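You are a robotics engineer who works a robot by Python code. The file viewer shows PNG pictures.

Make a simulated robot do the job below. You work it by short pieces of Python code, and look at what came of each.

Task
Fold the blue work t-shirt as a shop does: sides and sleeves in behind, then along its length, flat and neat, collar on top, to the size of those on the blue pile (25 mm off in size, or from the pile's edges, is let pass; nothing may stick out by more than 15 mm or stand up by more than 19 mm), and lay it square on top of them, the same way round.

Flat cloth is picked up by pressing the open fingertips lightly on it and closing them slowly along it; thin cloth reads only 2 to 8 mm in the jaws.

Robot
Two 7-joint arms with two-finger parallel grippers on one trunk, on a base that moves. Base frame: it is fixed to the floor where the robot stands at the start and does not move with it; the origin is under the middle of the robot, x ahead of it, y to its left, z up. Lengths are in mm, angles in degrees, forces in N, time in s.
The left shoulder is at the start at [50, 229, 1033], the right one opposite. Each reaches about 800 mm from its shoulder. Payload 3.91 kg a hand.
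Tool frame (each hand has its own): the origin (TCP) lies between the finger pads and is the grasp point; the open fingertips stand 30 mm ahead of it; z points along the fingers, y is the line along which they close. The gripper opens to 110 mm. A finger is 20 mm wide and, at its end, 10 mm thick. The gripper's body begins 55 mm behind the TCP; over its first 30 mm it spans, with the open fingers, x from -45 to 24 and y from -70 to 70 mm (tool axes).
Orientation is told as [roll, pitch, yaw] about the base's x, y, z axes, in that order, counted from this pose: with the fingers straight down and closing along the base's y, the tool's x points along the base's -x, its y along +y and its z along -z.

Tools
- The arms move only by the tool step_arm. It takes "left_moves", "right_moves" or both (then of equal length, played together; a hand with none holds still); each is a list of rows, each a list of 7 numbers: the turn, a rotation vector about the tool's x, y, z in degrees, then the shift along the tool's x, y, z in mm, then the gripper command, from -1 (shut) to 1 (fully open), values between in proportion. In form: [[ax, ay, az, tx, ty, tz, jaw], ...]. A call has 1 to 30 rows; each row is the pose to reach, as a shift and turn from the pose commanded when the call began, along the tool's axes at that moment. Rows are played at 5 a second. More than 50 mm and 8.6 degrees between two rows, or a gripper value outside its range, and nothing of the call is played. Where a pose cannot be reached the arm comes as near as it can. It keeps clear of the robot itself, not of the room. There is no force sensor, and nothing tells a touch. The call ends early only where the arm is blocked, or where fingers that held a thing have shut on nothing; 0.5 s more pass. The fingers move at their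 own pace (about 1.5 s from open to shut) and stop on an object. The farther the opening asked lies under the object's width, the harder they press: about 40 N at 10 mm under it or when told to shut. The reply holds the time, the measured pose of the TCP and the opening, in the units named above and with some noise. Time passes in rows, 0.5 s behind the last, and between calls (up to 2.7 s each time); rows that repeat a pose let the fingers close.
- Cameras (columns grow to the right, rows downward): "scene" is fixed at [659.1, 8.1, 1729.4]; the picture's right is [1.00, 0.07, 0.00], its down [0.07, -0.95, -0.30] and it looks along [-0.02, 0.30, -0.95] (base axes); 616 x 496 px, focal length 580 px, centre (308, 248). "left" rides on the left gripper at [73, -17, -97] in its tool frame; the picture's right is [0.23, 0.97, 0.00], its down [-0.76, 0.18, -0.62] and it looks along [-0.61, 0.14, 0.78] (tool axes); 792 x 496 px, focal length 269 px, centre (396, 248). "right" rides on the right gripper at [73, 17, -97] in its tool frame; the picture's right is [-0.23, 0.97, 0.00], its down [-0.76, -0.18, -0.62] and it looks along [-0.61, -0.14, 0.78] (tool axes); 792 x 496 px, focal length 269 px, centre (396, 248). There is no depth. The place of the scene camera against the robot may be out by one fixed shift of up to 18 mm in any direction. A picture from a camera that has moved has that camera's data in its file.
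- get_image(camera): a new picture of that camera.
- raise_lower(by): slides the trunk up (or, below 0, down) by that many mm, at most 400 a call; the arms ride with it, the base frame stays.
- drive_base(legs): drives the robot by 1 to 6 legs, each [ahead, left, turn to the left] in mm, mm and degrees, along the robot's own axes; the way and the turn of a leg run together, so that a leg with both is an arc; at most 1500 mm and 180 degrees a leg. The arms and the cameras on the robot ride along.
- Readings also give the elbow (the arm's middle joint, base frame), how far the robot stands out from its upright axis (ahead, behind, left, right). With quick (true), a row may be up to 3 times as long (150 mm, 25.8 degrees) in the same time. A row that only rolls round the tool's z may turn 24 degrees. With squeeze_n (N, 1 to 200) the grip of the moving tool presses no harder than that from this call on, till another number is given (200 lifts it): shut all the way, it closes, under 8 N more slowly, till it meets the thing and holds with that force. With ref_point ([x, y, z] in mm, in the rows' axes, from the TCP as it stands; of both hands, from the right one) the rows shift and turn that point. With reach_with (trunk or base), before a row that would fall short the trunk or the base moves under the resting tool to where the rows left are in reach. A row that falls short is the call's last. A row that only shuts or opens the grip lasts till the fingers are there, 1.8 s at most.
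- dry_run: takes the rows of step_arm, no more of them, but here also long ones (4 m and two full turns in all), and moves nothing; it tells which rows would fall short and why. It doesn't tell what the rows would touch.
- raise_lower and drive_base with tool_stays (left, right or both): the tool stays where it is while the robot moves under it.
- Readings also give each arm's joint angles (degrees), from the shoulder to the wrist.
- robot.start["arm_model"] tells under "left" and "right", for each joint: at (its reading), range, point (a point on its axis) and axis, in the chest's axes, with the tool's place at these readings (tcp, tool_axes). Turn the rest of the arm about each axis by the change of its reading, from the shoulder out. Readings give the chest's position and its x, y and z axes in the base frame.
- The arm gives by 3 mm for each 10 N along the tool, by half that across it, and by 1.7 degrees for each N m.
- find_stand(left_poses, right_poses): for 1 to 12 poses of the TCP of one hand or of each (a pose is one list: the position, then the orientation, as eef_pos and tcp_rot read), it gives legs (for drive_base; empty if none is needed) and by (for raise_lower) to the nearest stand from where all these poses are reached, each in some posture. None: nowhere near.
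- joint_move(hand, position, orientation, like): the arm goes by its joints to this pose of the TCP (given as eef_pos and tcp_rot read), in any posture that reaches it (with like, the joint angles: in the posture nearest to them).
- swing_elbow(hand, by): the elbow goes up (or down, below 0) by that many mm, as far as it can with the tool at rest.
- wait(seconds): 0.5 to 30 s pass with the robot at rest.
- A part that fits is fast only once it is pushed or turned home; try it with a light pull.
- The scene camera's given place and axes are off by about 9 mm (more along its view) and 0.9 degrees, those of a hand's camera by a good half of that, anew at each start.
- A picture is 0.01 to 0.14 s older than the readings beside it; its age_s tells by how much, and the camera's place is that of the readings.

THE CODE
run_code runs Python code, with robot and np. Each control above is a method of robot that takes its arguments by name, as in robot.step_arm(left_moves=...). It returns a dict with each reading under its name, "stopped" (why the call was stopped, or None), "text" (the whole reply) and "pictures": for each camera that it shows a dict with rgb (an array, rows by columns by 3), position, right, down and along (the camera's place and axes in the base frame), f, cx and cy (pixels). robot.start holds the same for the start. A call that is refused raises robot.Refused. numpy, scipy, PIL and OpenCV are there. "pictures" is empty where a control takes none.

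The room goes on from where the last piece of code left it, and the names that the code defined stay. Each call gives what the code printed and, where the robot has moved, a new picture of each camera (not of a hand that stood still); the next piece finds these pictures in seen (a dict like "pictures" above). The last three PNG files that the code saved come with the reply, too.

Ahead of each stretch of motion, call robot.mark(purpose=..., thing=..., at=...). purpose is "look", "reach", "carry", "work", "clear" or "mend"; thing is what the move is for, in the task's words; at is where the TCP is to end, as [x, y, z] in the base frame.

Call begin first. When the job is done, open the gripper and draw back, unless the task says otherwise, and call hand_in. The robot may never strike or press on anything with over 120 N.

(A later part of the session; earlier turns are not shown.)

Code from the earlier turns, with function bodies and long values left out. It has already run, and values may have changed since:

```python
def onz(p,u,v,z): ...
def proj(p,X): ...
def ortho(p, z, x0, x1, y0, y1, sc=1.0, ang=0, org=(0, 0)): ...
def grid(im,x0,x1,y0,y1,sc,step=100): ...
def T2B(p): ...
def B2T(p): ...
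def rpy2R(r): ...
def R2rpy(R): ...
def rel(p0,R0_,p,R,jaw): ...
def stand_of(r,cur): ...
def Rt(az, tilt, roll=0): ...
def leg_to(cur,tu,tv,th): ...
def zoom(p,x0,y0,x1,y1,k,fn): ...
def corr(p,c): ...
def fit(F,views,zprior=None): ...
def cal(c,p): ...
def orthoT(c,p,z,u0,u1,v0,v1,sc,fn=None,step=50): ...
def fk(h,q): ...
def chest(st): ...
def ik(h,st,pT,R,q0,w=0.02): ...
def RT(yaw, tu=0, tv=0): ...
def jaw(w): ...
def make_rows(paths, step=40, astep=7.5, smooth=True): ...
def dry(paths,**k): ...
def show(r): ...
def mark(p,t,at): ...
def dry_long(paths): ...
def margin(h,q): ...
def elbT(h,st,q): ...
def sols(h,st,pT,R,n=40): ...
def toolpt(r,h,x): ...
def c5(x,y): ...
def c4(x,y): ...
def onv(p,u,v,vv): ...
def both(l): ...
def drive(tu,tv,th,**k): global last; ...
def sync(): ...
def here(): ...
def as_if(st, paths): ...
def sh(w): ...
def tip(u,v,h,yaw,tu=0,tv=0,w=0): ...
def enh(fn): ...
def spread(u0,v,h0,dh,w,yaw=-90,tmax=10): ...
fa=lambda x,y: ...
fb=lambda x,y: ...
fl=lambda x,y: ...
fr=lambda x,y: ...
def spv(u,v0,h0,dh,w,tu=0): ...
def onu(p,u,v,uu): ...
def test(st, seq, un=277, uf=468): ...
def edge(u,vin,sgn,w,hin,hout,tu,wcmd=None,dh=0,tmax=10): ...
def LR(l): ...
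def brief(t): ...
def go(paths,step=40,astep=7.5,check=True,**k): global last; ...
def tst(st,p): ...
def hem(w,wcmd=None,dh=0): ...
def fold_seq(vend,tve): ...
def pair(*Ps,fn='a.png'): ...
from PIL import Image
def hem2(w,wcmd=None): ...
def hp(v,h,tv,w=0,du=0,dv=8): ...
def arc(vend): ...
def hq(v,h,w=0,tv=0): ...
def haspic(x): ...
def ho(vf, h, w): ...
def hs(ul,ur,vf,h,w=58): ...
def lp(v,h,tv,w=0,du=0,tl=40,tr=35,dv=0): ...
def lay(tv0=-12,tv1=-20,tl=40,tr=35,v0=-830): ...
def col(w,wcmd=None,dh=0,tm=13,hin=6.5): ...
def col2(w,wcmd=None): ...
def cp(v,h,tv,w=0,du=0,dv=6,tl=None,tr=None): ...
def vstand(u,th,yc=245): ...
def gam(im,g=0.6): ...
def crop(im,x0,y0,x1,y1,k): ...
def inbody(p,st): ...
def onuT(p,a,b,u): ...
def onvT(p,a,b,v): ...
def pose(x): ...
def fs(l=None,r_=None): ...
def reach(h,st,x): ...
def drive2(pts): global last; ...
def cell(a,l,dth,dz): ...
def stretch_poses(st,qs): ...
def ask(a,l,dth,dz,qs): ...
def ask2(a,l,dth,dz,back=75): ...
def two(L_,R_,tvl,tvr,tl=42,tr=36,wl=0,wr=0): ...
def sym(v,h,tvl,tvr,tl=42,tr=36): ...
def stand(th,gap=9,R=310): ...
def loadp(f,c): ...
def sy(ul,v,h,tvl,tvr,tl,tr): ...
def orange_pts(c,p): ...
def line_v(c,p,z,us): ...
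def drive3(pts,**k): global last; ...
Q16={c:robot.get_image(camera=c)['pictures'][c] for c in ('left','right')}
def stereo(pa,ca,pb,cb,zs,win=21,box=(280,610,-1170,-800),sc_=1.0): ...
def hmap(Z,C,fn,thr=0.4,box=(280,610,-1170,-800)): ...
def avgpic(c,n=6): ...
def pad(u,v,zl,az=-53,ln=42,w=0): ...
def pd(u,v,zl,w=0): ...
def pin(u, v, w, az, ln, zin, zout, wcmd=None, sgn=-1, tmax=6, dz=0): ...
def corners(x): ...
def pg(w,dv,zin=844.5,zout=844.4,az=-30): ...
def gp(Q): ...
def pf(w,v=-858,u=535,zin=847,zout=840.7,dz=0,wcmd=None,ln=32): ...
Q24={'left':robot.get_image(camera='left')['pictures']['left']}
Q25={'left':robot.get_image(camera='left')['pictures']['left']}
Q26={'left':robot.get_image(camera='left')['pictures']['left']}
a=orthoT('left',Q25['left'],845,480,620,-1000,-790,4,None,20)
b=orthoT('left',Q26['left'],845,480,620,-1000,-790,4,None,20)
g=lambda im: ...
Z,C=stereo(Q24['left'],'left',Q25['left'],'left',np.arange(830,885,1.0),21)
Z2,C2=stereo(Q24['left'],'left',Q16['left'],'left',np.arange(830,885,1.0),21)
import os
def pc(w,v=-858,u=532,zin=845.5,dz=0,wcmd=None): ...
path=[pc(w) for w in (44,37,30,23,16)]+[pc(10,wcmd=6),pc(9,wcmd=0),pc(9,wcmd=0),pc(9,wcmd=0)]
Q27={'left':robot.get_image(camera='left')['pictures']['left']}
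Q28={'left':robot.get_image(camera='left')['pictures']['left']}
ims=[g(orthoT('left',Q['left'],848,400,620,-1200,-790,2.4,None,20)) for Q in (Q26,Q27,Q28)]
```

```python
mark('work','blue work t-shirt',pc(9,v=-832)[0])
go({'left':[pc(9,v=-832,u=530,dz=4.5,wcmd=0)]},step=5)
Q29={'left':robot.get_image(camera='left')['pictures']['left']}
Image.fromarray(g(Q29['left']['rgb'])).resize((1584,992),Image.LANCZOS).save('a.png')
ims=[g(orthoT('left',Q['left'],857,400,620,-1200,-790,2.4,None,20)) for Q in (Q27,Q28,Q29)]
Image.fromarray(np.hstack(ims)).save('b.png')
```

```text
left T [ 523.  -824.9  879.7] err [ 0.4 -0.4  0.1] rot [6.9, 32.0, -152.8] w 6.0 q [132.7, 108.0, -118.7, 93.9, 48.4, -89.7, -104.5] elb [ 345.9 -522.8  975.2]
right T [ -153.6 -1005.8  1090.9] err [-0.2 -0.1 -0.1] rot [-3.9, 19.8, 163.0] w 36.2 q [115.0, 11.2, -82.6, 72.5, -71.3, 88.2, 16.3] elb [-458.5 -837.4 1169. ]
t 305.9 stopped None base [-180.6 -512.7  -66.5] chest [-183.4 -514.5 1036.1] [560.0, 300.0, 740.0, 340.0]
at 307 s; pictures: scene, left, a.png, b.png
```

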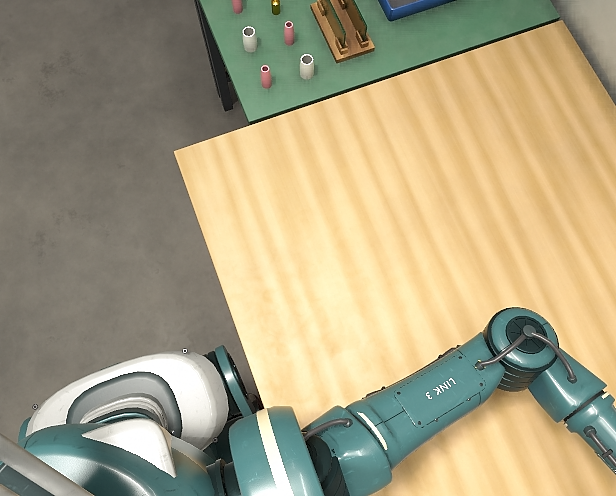

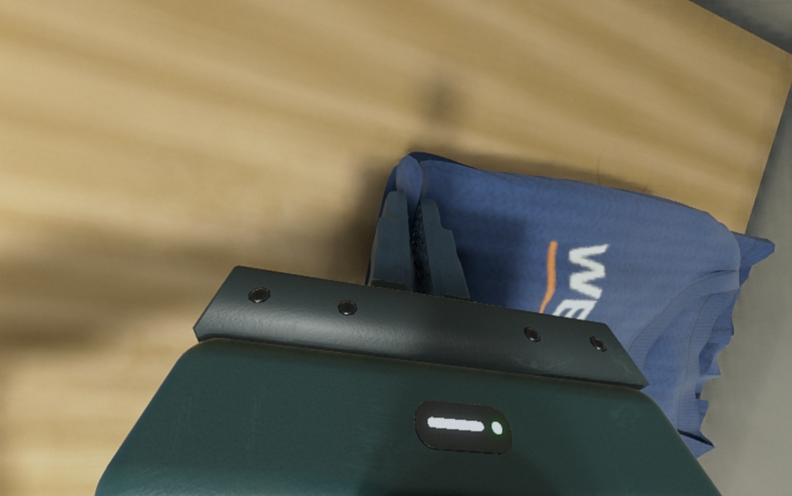

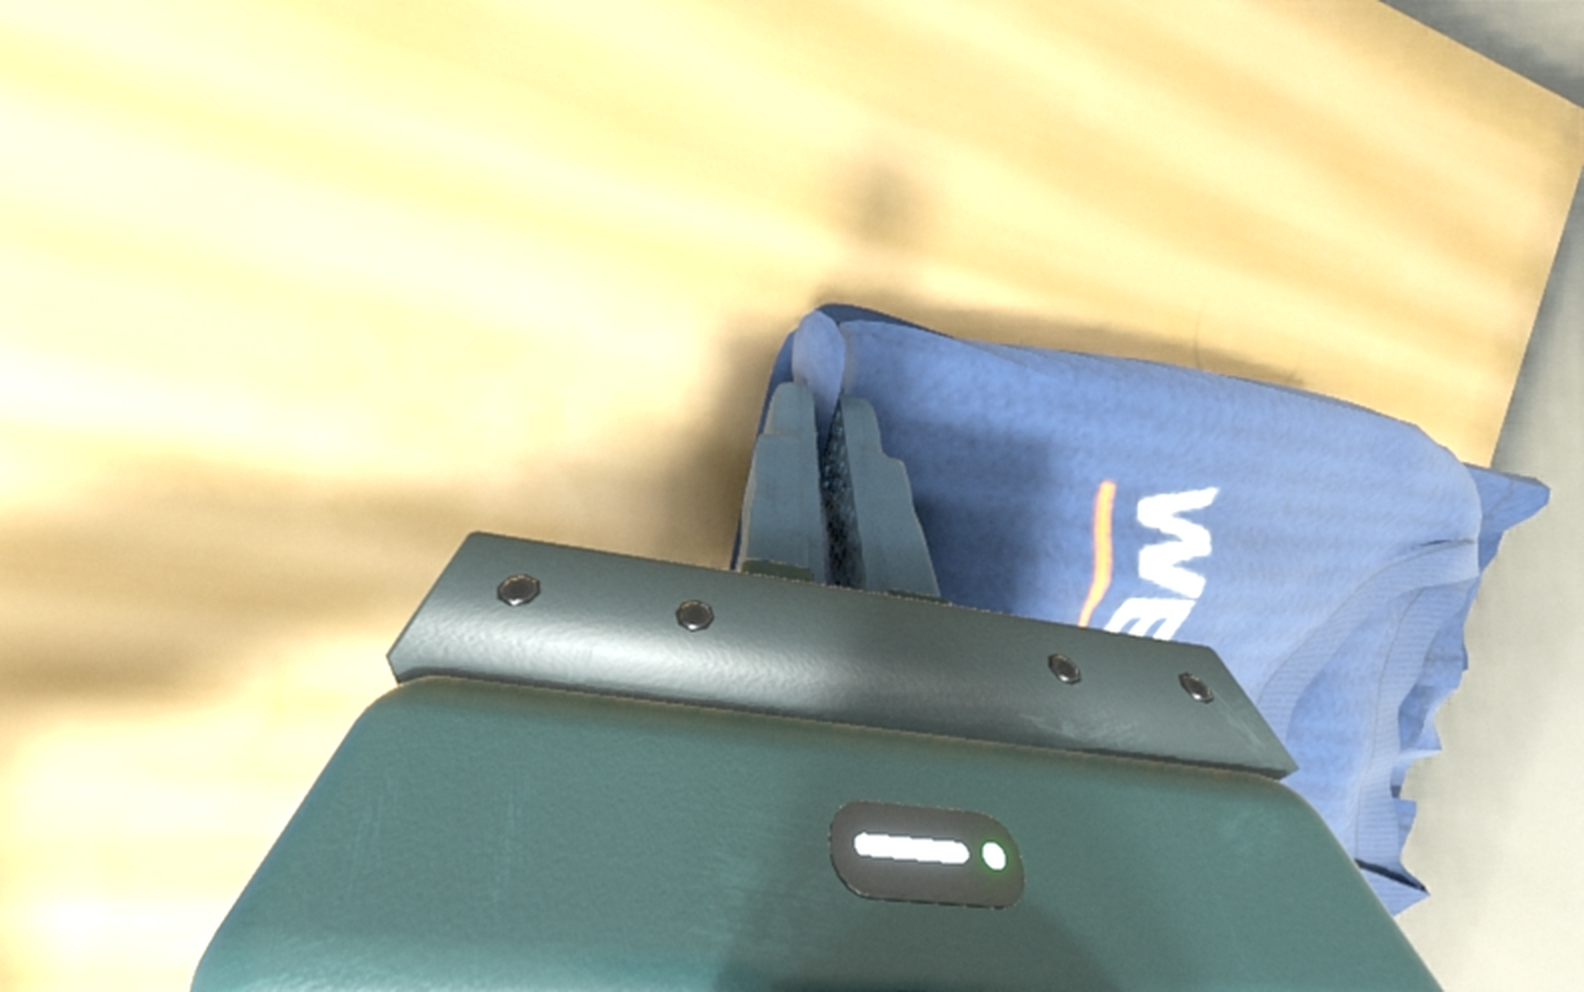

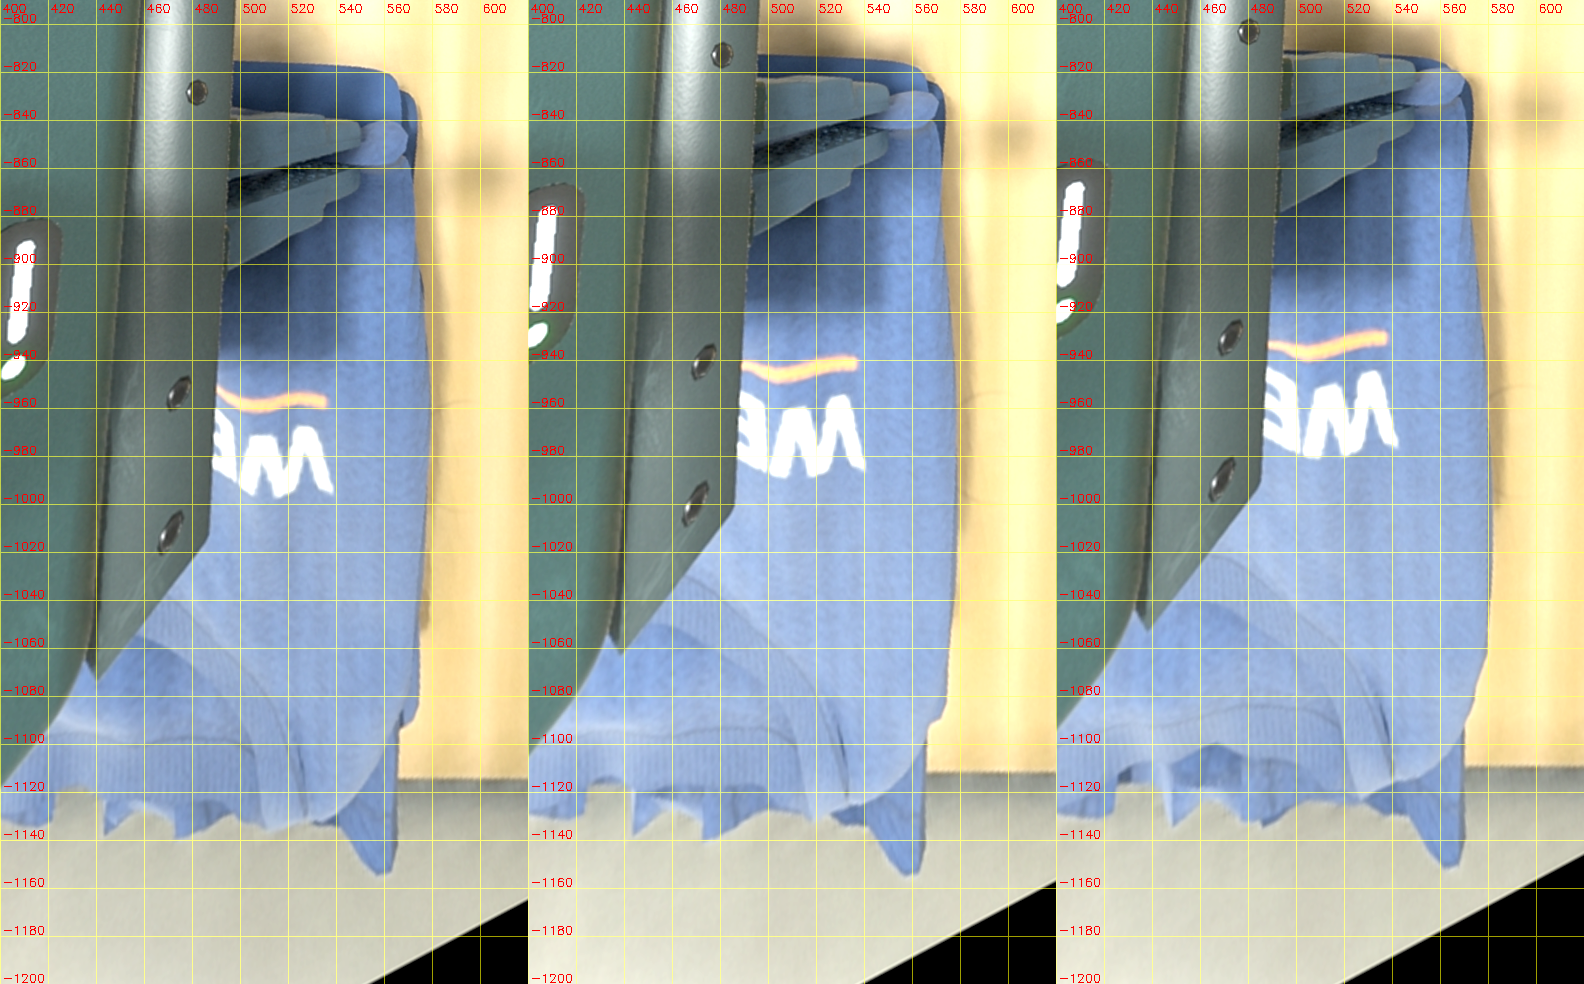

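```python
mark('work','blue work t-shirt',pc(9,v=-825)[0])
def po(w,v=-825,u=529,dz=0,wcmd=None): return pc(w,v=v,u=u,zin=850,dz=dz,wcmd=wcmd)
go({'left':[pc(9,v=-825,u=529,dz=4.5,wcmd=0),pc(9,v=-825,u=529,dz=4.5,wcmd=0),po(16,wcmd=22),po(28,wcmd=36),po(40)]},step=[4,10,10,10,10])
Q30={'left':robot.get_image(camera='left')['pictures']['left']}
Image.fromarray(g(Q30['left']['rgb'])).resize((1584,992),Image.LANCZOS).save('a.png')
ims=[g(orthoT('left',Q['left'],857,400,620,-1200,-770,2.3,None,20)) for Q in (Q27,Q29,Q30)]
Image.fromarray(np.hstack(ims)).save('b.png')
```

```text
left T [ 521.9 -801.8  878.4] err [0.3 0.2 0.4] rot [7.0, 31.7, -152.8] w 40.0 q [133.4, 112.7, -116.0, 97.1, 46.6, -91.8, -107.4] elb [ 338.8 -505.1  958.1]
right T [ -153.5 -1005.9  1091.1] err [-0.1 -0.2  0.1] rot [-3.9, 19.8, 163.0] w 36.2 q [115.1, 11.2, -82.6, 72.5, -71.3, 88.3, 16.3] elb [-458.3 -837.3 1168. ]
t 308.4 stopped None base [-180.6 -512.7  -66.5] chest [-183.2 -514.3 1035.7] [560.0, 300.0, 740.0, 340.0]
at 309 s; pictures: scene, left, a.png, b.png
```

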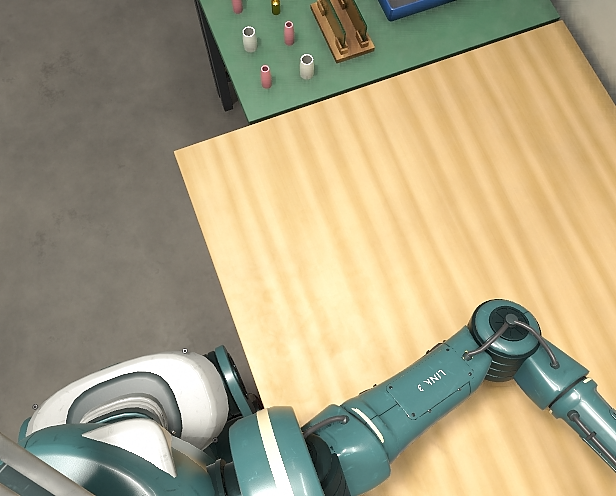

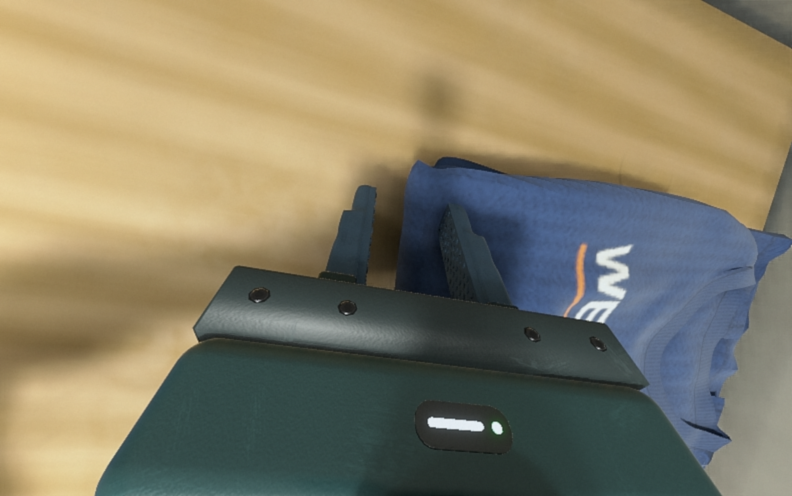

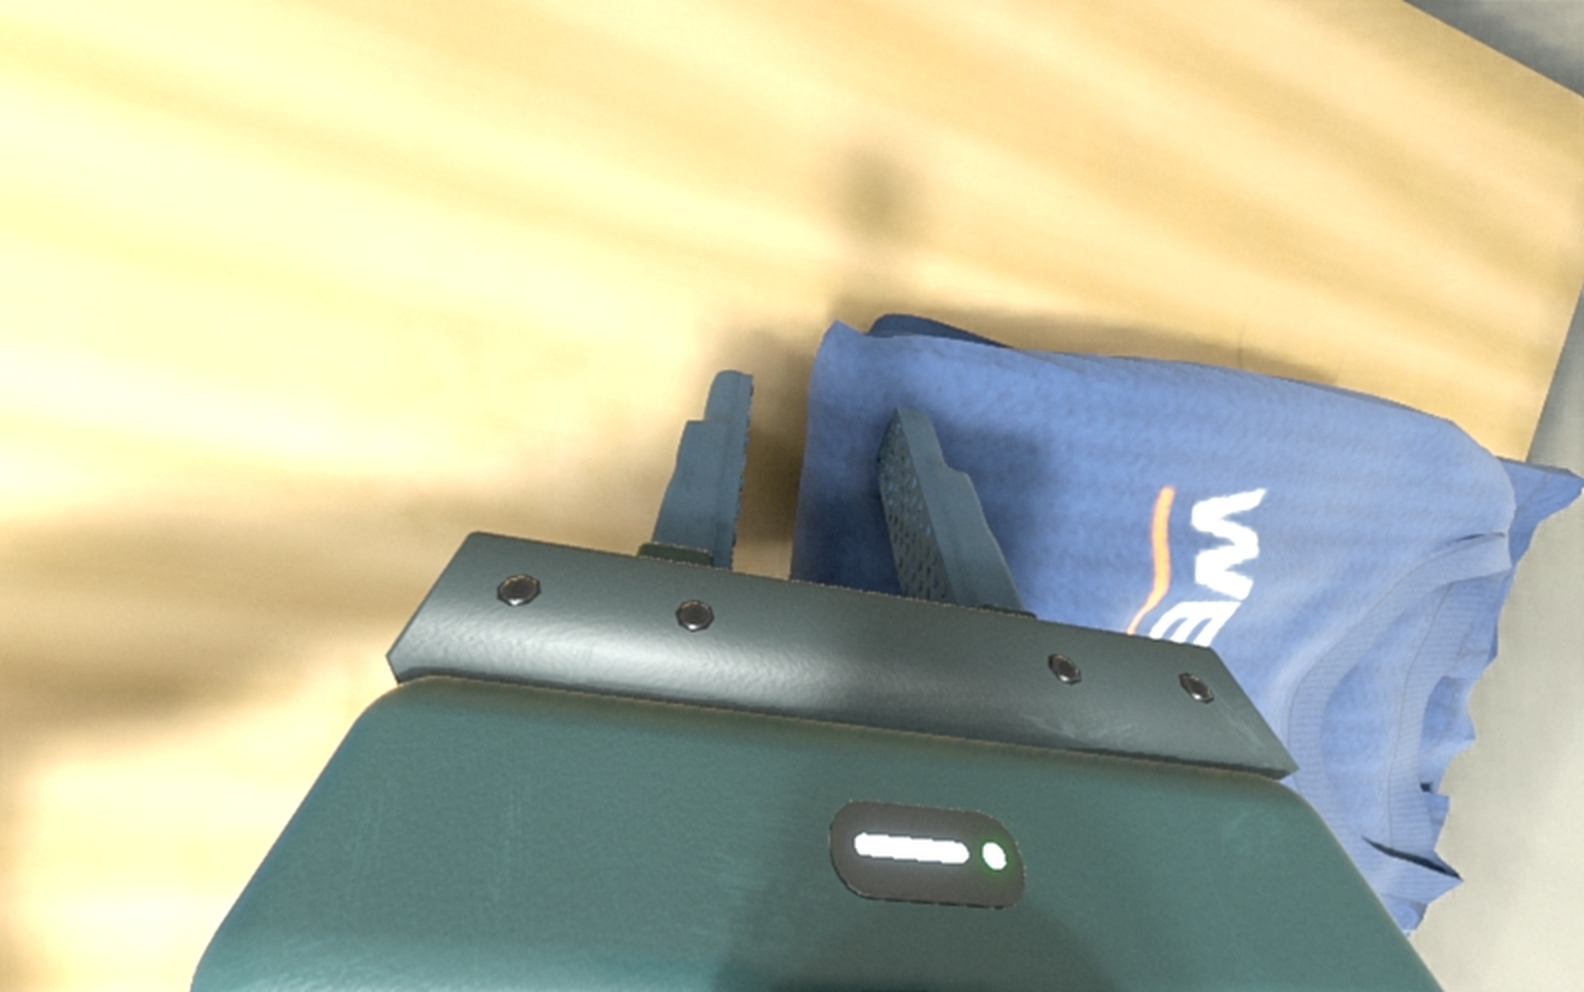

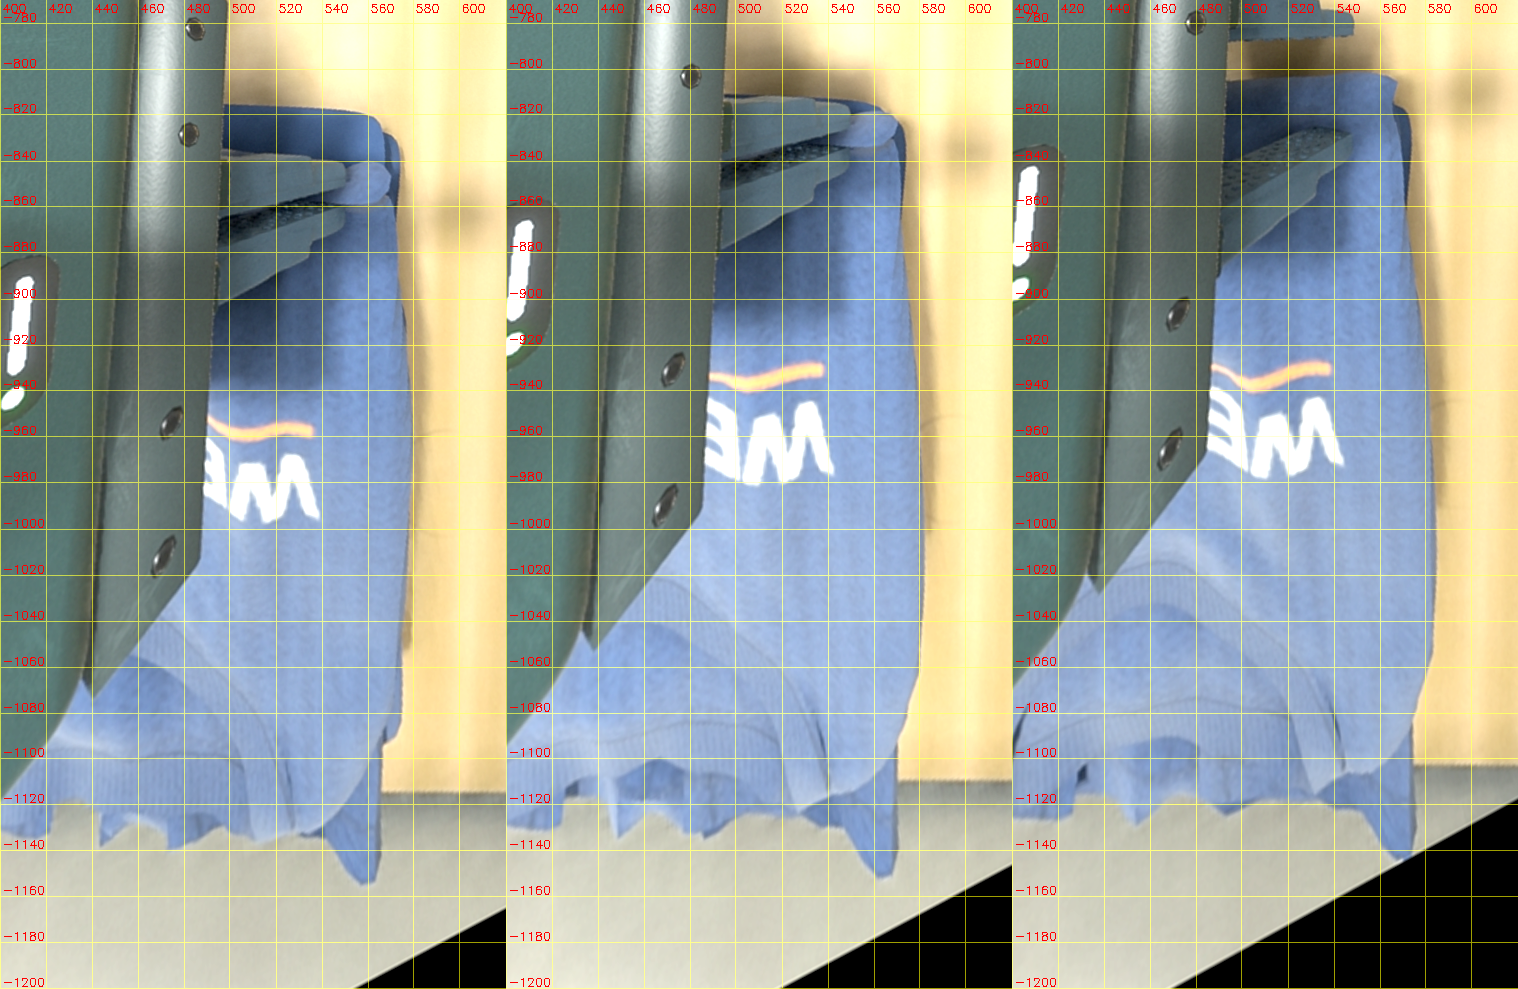

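```python
A=tip(400,-890,205,-180,40,-2,58);Bp=tip(290,-1005,300,-180,48,-8,58)
mark('clear','blue work t-shirt',Bp[0])
go({'left':[po(44,dz=40),A]},step=[25,48])
Q31={'left':robot.get_image(camera='left')['pictures']['left']}
go({'left':[Bp]},step=48)
Q32={'left':robot.get_image(camera='left')['pictures']['left']}
Image.fromarray(Q31['left']['rgb']).resize((1584,992),Image.LANCZOS).save('a.png')
orthoT('left',Q32['left'],852,250,640,-1200,-770,2.5,'b.png',50)
Z,C=stereo(Q31['left'],'left',Q32['left'],'left',np.arange(830,890,1.0),21);hmap(Z,C,'c.png')
```

```text
left T [ 380.4 -888.6 1030.8] err [-0.3  0.4 -0.4] rot [2.3, 39.9, -154.4] w 58.0 q [155.1, 81.9, -134.9, 104.7, 60.6, -115.4, -83.9] elb [ 348.7 -611.1 1084. ]
right T [ -153.3 -1005.8  1091. ] err [ 0.  -0.1  0. ] rot [-3.9, 19.8, 163.0] w 36.2 q [115.1, 11.3, -83.1, 72.8, -71.1, 87.8, 16.4] elb [-459.1 -837.  1171. ]
t 311.4 stopped None base [-180.6 -512.7  -66.5] chest [-183.1 -514.4 1037.6] [560.0, 300.0, 600.0, 340.0]
left T [  267.8 -1001.1  1123.1] err [0.  0.2 0.1] rot [10.5, 47.6, -150.2] w 58.0 q [141.0, 49.2, -125.1, 87.3, 72.1, -111.8, -72.0] elb [ 265.7 -716.1 1196. ]
right T [ -153.2 -1005.7  1091. ] err [0.2 0.  0. ] rot [-3.9, 19.8, 163.0] w 36.2 q [115.3, 11.2, -83.0, 72.5, -71.0, 88.0, 16.3] elb [-459.2 -836.9 1169.8]
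t 312.6 stopped None base [-180.6 -512.7  -66.5] chest [-183.1 -514.1 1036.2] [560.0, 300.0, 520.0, 330.0]
at 313 s; pictures: scene, left, a.png, b.png, c.png
```

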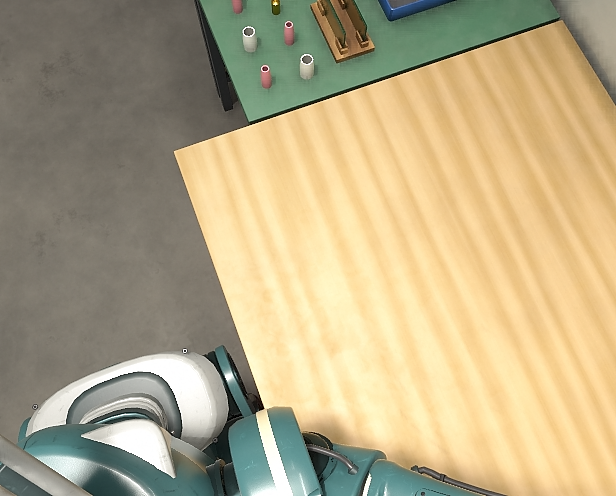

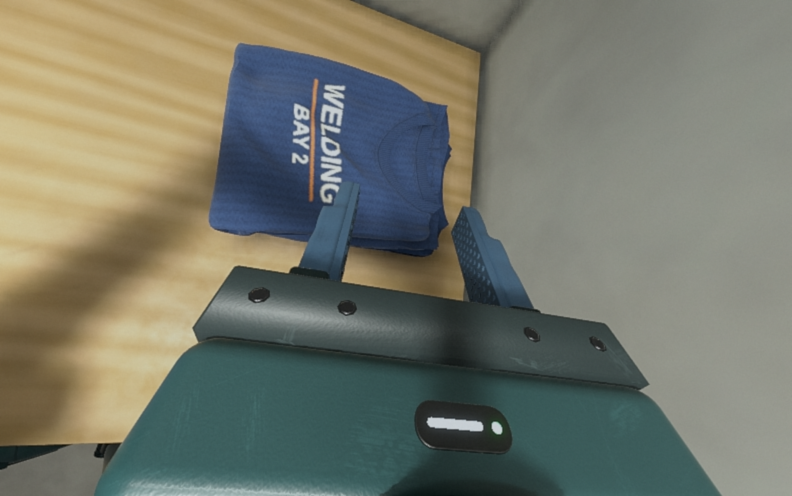

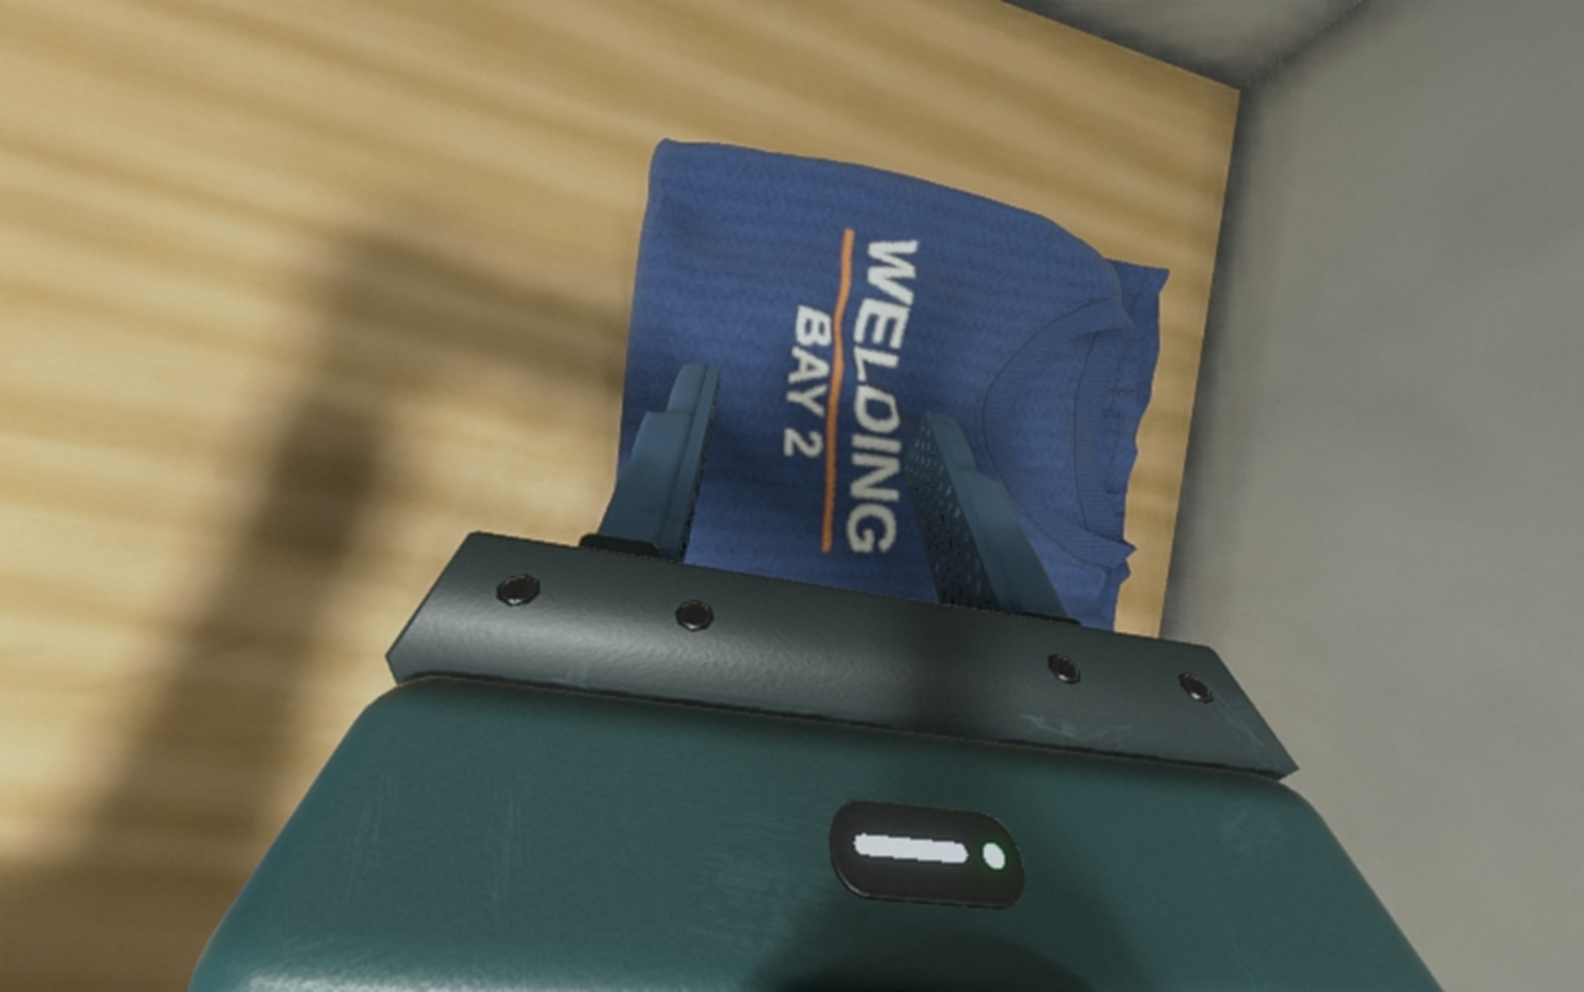

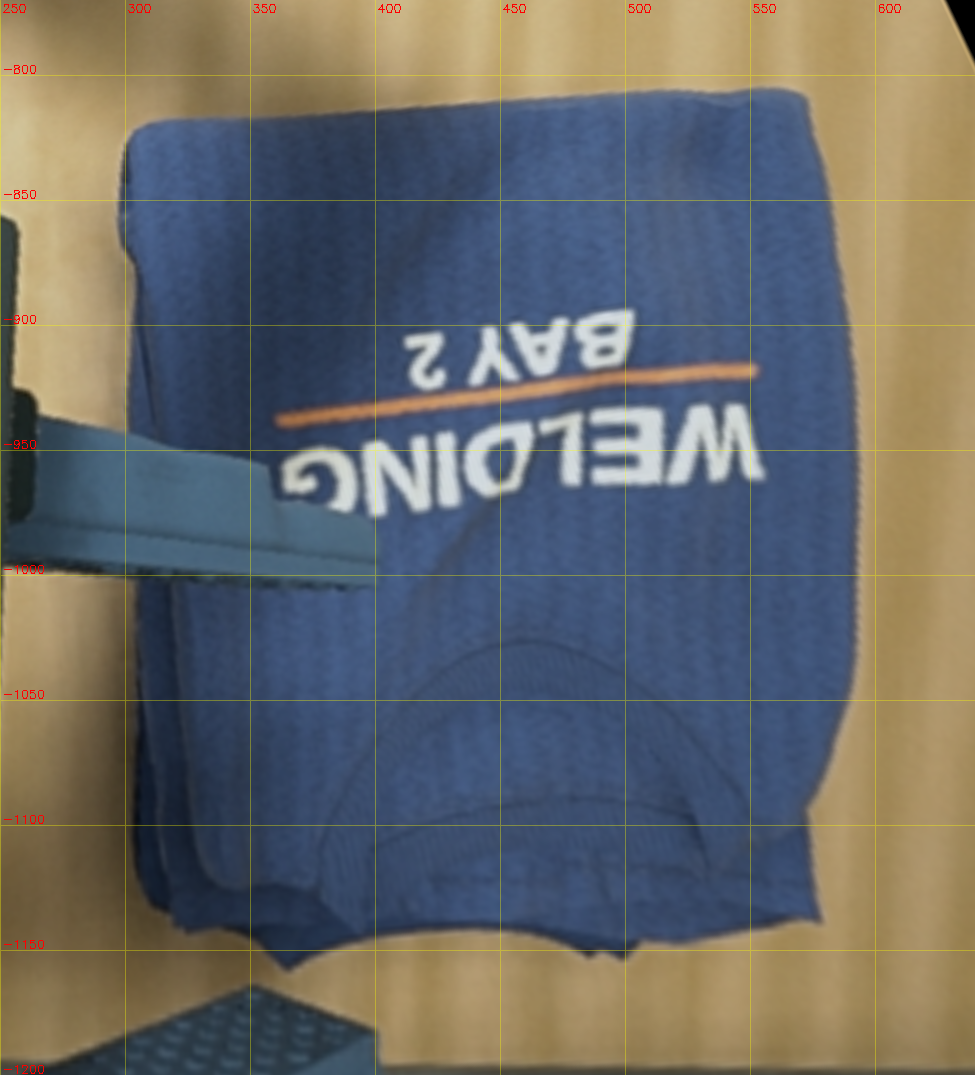

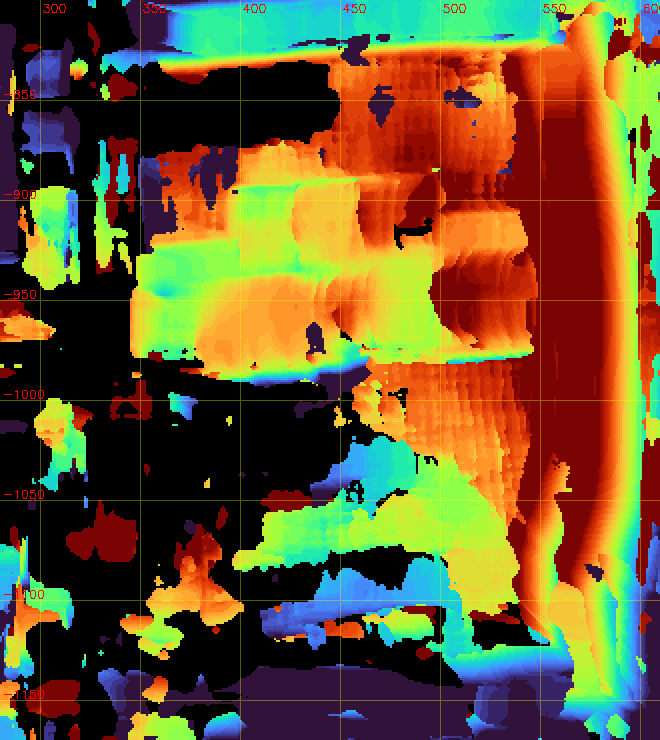

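```python
def pb(w,cu=534,cv=-1082,z=847.5,az=-35,ln=44,dz=0,wcmd=None):
    a=np.radians(az);c=np.array([-np.sin(a),np.cos(a)])
    p=np.array([cu,cv])+c*w/2
    return pin(p[0],p[1],w,az,ln,z,z-0.01,wcmd=wcmd,dz=dz)
for az in (-30,-35,-40):
  for ln in (36,40,44,48):
    print(az,ln,tst(None,{'left':[pb(42,az=az,ln=ln,dz=45),pb(42,az=az,ln=ln),pb(5,az=az,ln=ln,cu=517,cv=-1112,dz=12),pb(5,az=az,ln=ln,cu=517,cv=-1112)]}))
a=g(orthoT('left',Q31['left'],857,350,620,-1180,-1000,5,None,20));Image.fromarray(a).save('a.png')
```

```text
-30 36 every row is in reach
-30 40 every row is in reach
-30 44 every row is in reach
-30 48 every row is in reach
-35 36 every row is in reach
-35 40 every row is in reach
-35 44 every row is in reach
-35 48 every row is in reach
-40 36 every row is in reach
-40 40 every row is in reach
-40 44 every row is in reach
-40 48 every row is in reach
at 313 s; pictures: scene, a.png
```

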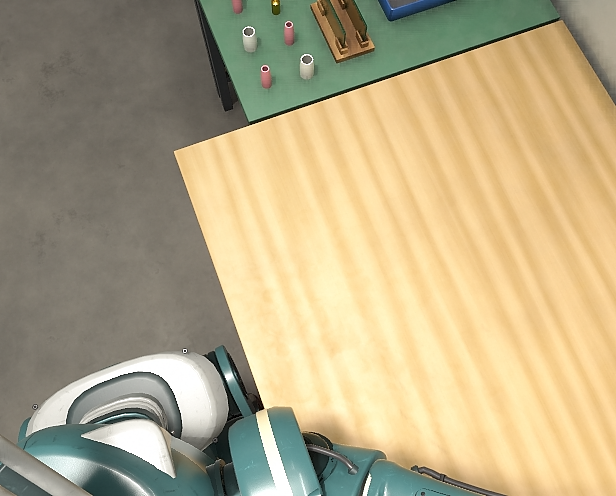

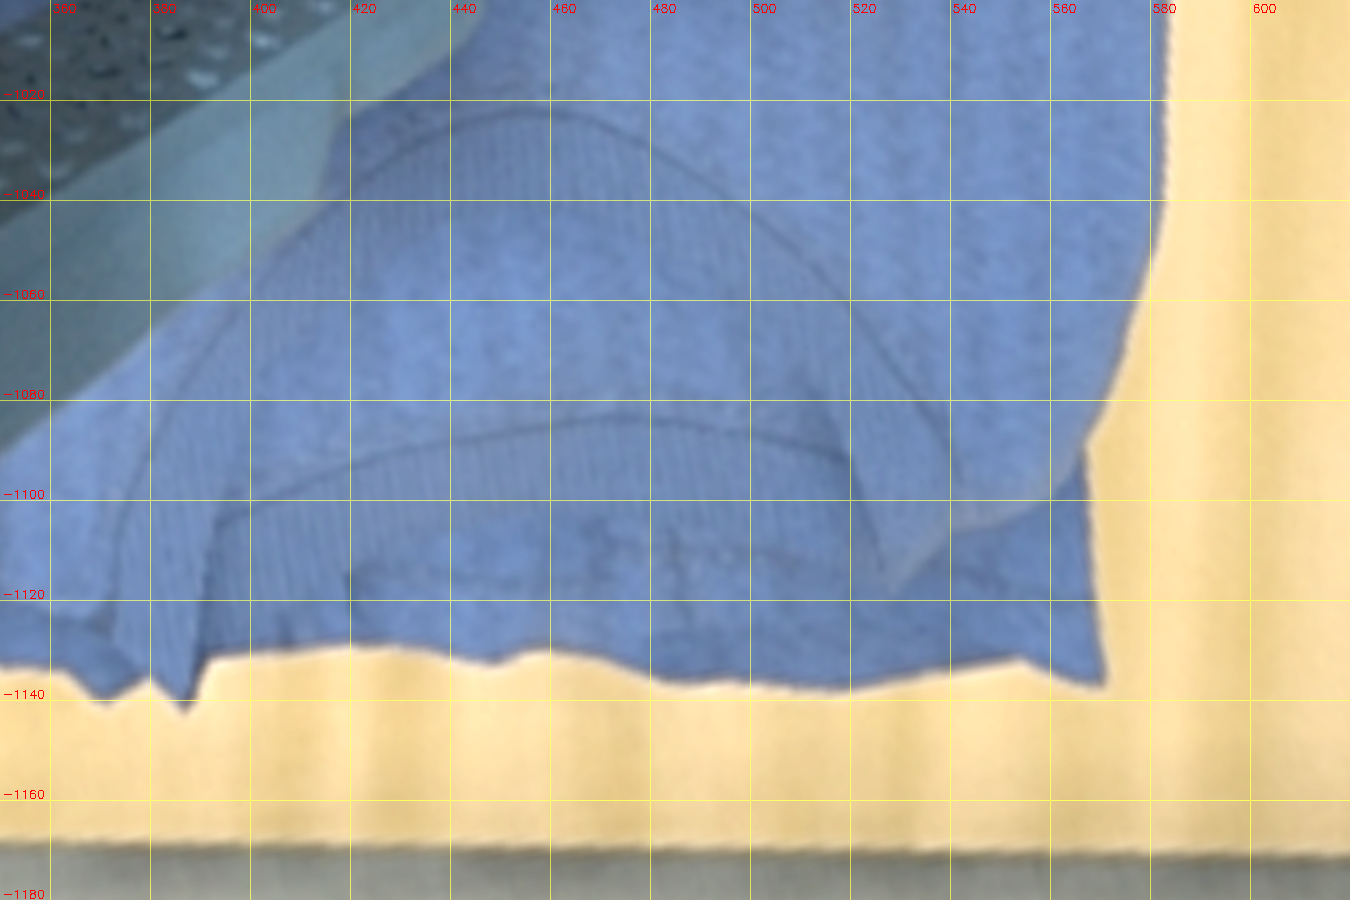

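```python
def pb(w,cu=523,cv=-1078,z=847.5,az=-40,ln=37,dz=0,wcmd=None):
    a=np.radians(az);c=np.array([-np.sin(a),np.cos(a)])
    p=np.array([cu,cv])+c*w/2
    return pin(p[0],p[1],w,az,ln,z,z-0.01,wcmd=wcmd,dz=dz)
mark('mend','collar of the blue work t-shirt',pb(40)[0])
go({'left':[pb(42,cu=495,cv=-1070,dz=85,az=-36,ln=39),pb(40,dz=32)]},step=[48,30])
Q33={'left':robot.get_image(camera='left')['pictures']['left']}
Image.fromarray(g(Q33['left']['rgb'])).resize((1584,992),Image.LANCZOS).save('a.png')
a=g(orthoT('left',Q33['left'],856,440,620,-1180,-1010,6,None,20));Image.fromarray(a).save('b.png')
print(corners(pb(40)))
```

```text
left T [  515.  -1071.9   909. ] err [-0.3 -0.3 -0.5] rot [0.2, 37.3, 165.2] w 39.0 q [108.4, 64.2, -118.9, 47.1, 81.7, -55.6, -140.7] elb [ 313.7 -719.5 1074. ]
right T [ -153.3 -1005.8  1091. ] err [ 0.  -0.1  0. ] rot [-3.9, 19.8, 163.0] w 36.2 q [115.3, 11.2, -82.9, 72.4, -70.9, 88.1, 16.2] elb [-459.2 -836.8 1168.9]
t 315.0 stopped None base [-180.6 -512.7  -66.5] chest [-183.2 -514.3 1035.1] [580.0, 300.0, 750.0, 330.0]
[[510.0, -1093.0, 847.0], [536.0, -1063.0, 847.0], [417.0, -1081.0, 894.0], [507.0, -974.0, 894.0]]
at 315 s; pictures: scene, left, a.png, b.png
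```

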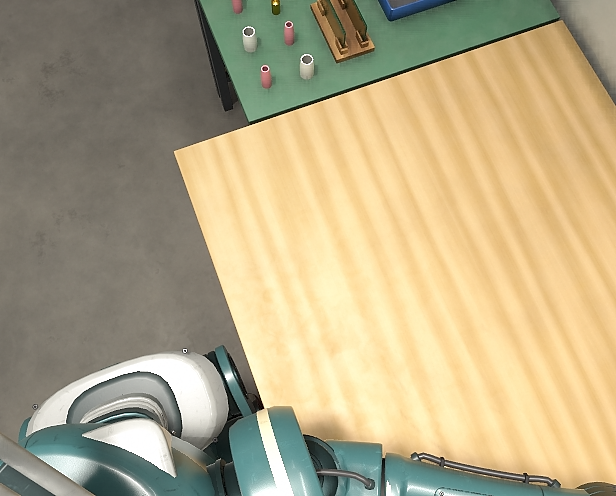

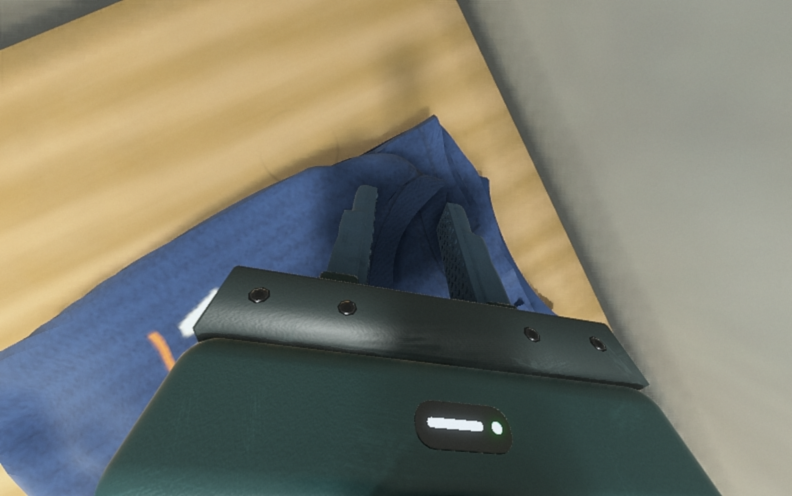

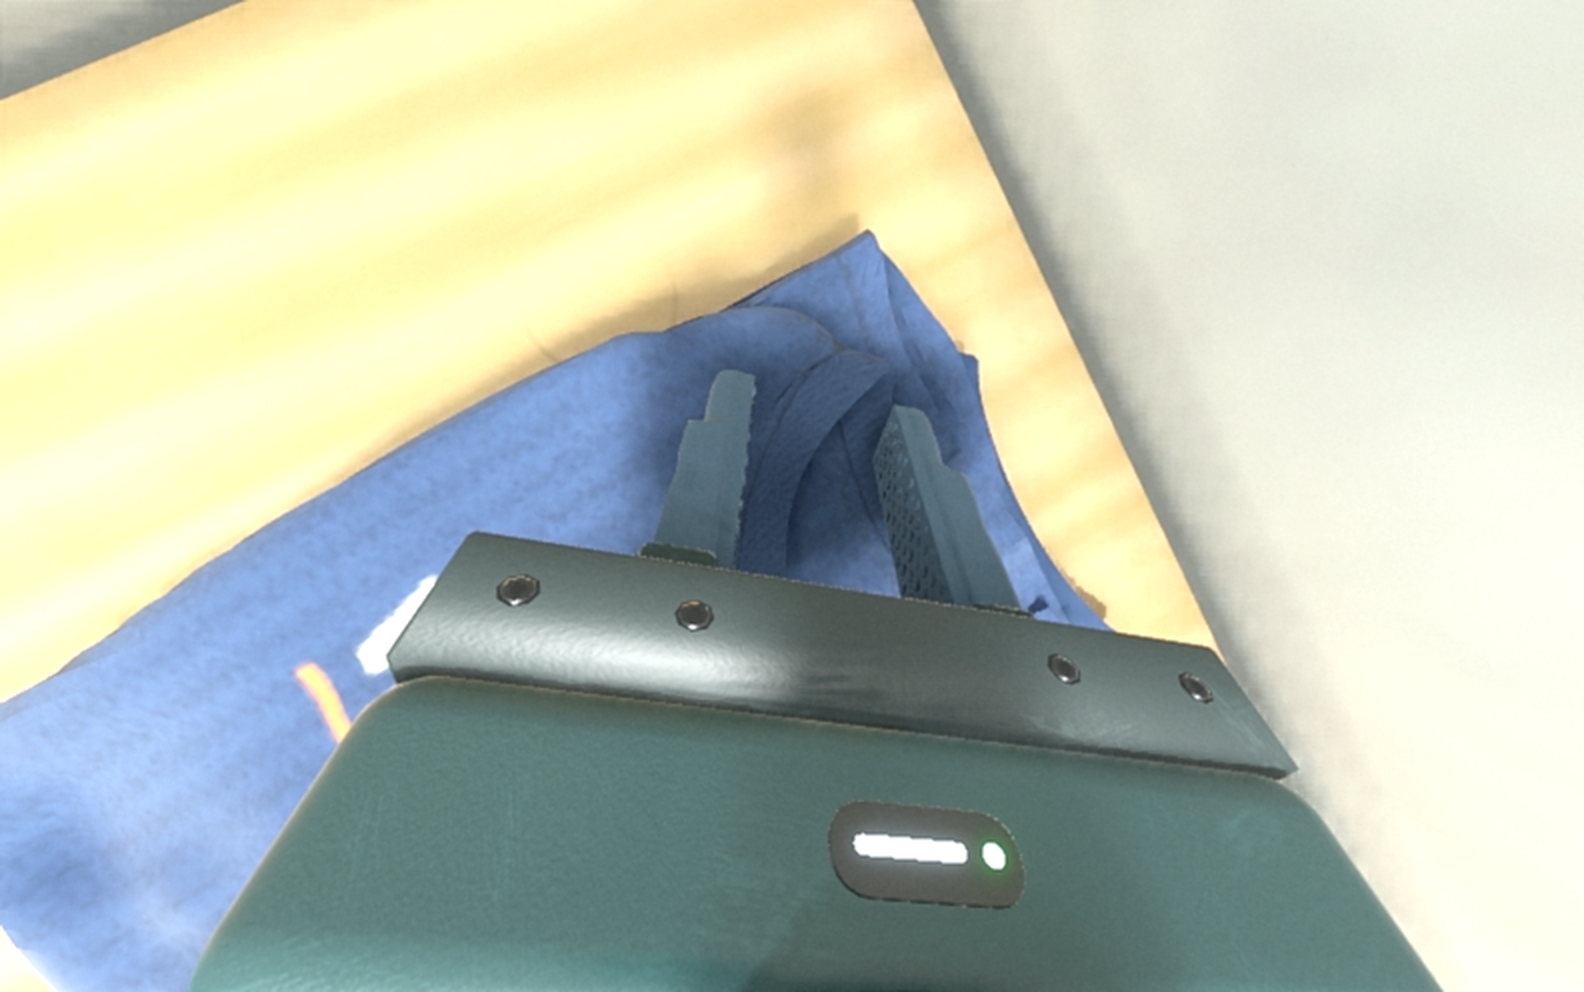

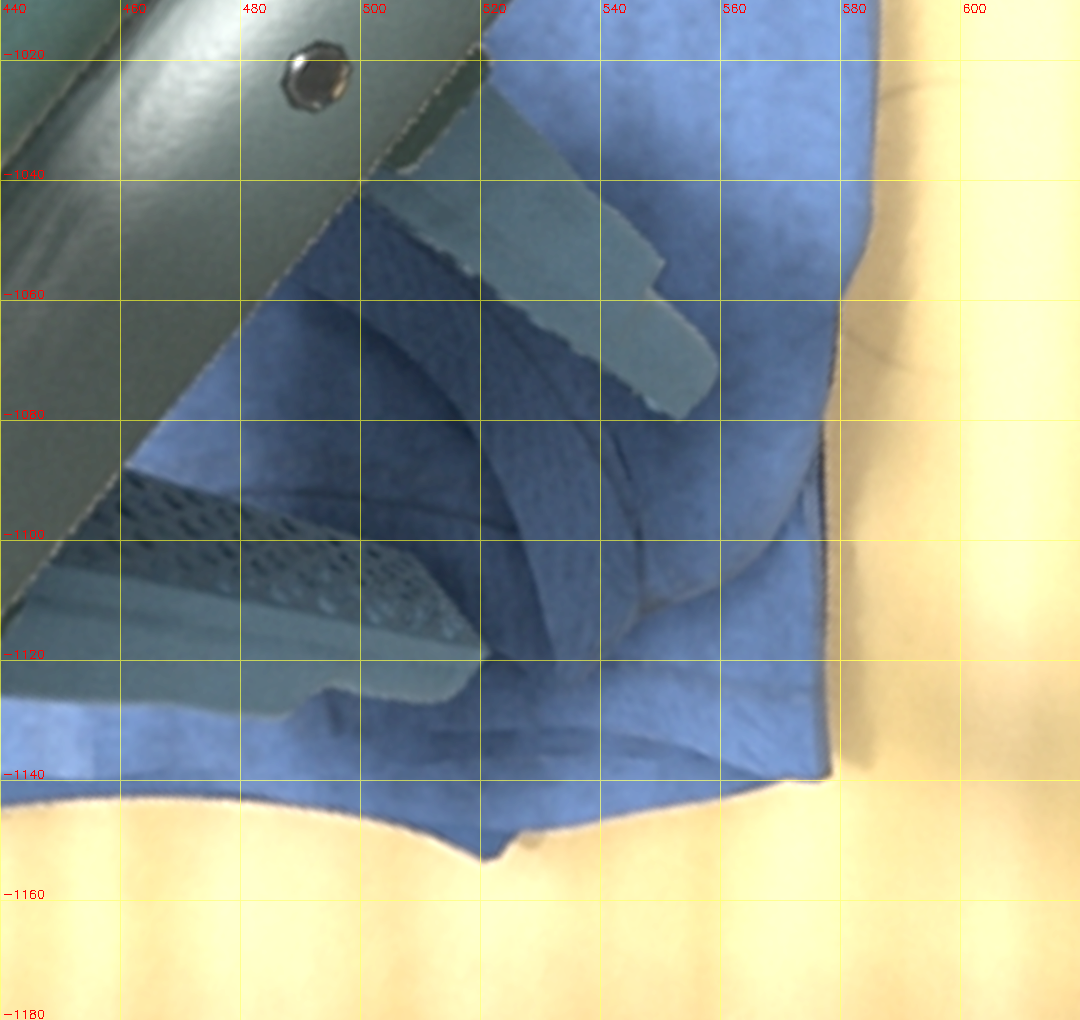

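```python
k=dict(cu=526,cv=-1082,z=848)
go({'left':[pb(40,dz=10,**k),pb(40,**k)]},step=[24,5])
Q34={'left':robot.get_image(camera='left')['pictures']['left']}
go({'left':[pb(w,**k) for w in (33,26,19,12)]+[pb(6,wcmd=4,**k),pb(4,wcmd=0,**k),pb(4,wcmd=0,**k)]},squeeze_n=20)
Q35={'left':robot.get_image(camera='left')['pictures']['left']}
Image.fromarray(np.hstack([g(crop(Q['left']['rgb'],270,60,580,330,3)) if isinstance(crop(Q['left']['rgb'],270,60,580,330,3),np.ndarray) else g(np.array(crop(Q['left']['rgb'],270,60,580,330,3))) for Q in (Q34,Q35)])).save('a.png')
```

```text
left T [  518.6 -1075.5   878.2] err [0.3 0.  0.2] rot [0.2, 37.4, 165.3] w 39.0 q [103.0, 63.0, -118.0, 44.4, 83.2, -51.6, -140.5] elb [ 310.1 -727.7 1061. ]
right T [ -153.5 -1005.7  1091. ] err [-0.1  0.   0. ] rot [-3.9, 19.8, 163.0] w 36.2 q [115.3, 11.2, -82.9, 72.4, -70.9, 88.1, 16.2] elb [-458.4 -837.3 1168.9]
t 316.2 stopped None base [-180.6 -512.7  -66.5] chest [-183.3 -514.2 1035.2] [590.0, 300.0, 750.0, 330.0]
left T [  517.9 -1075.5   878.6] err [-0.4  0.   0.6] rot [-0.2, 37.1, 164.8] w 2.2 q [102.9, 62.9, -117.8, 44.3, 83.2, -52.1, -141.1] elb [ 309.6 -728.7 1060.8]
right T [ -153.4 -1005.8  1091. ] err [-0.  -0.1  0. ] rot [-3.9, 19.8, 163.0] w 36.2 q [115.3, 11.2, -82.9, 72.4, -70.9, 88.1, 16.2] elb [-458.4 -837.3 1168.9]
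t 324.6 stopped None base [-180.6 -512.7  -66.5] chest [-183.3 -514.2 1035.1] [580.0, 300.0, 740.0, 330.0]
at 325 s; pictures: scene, left, a.png
```

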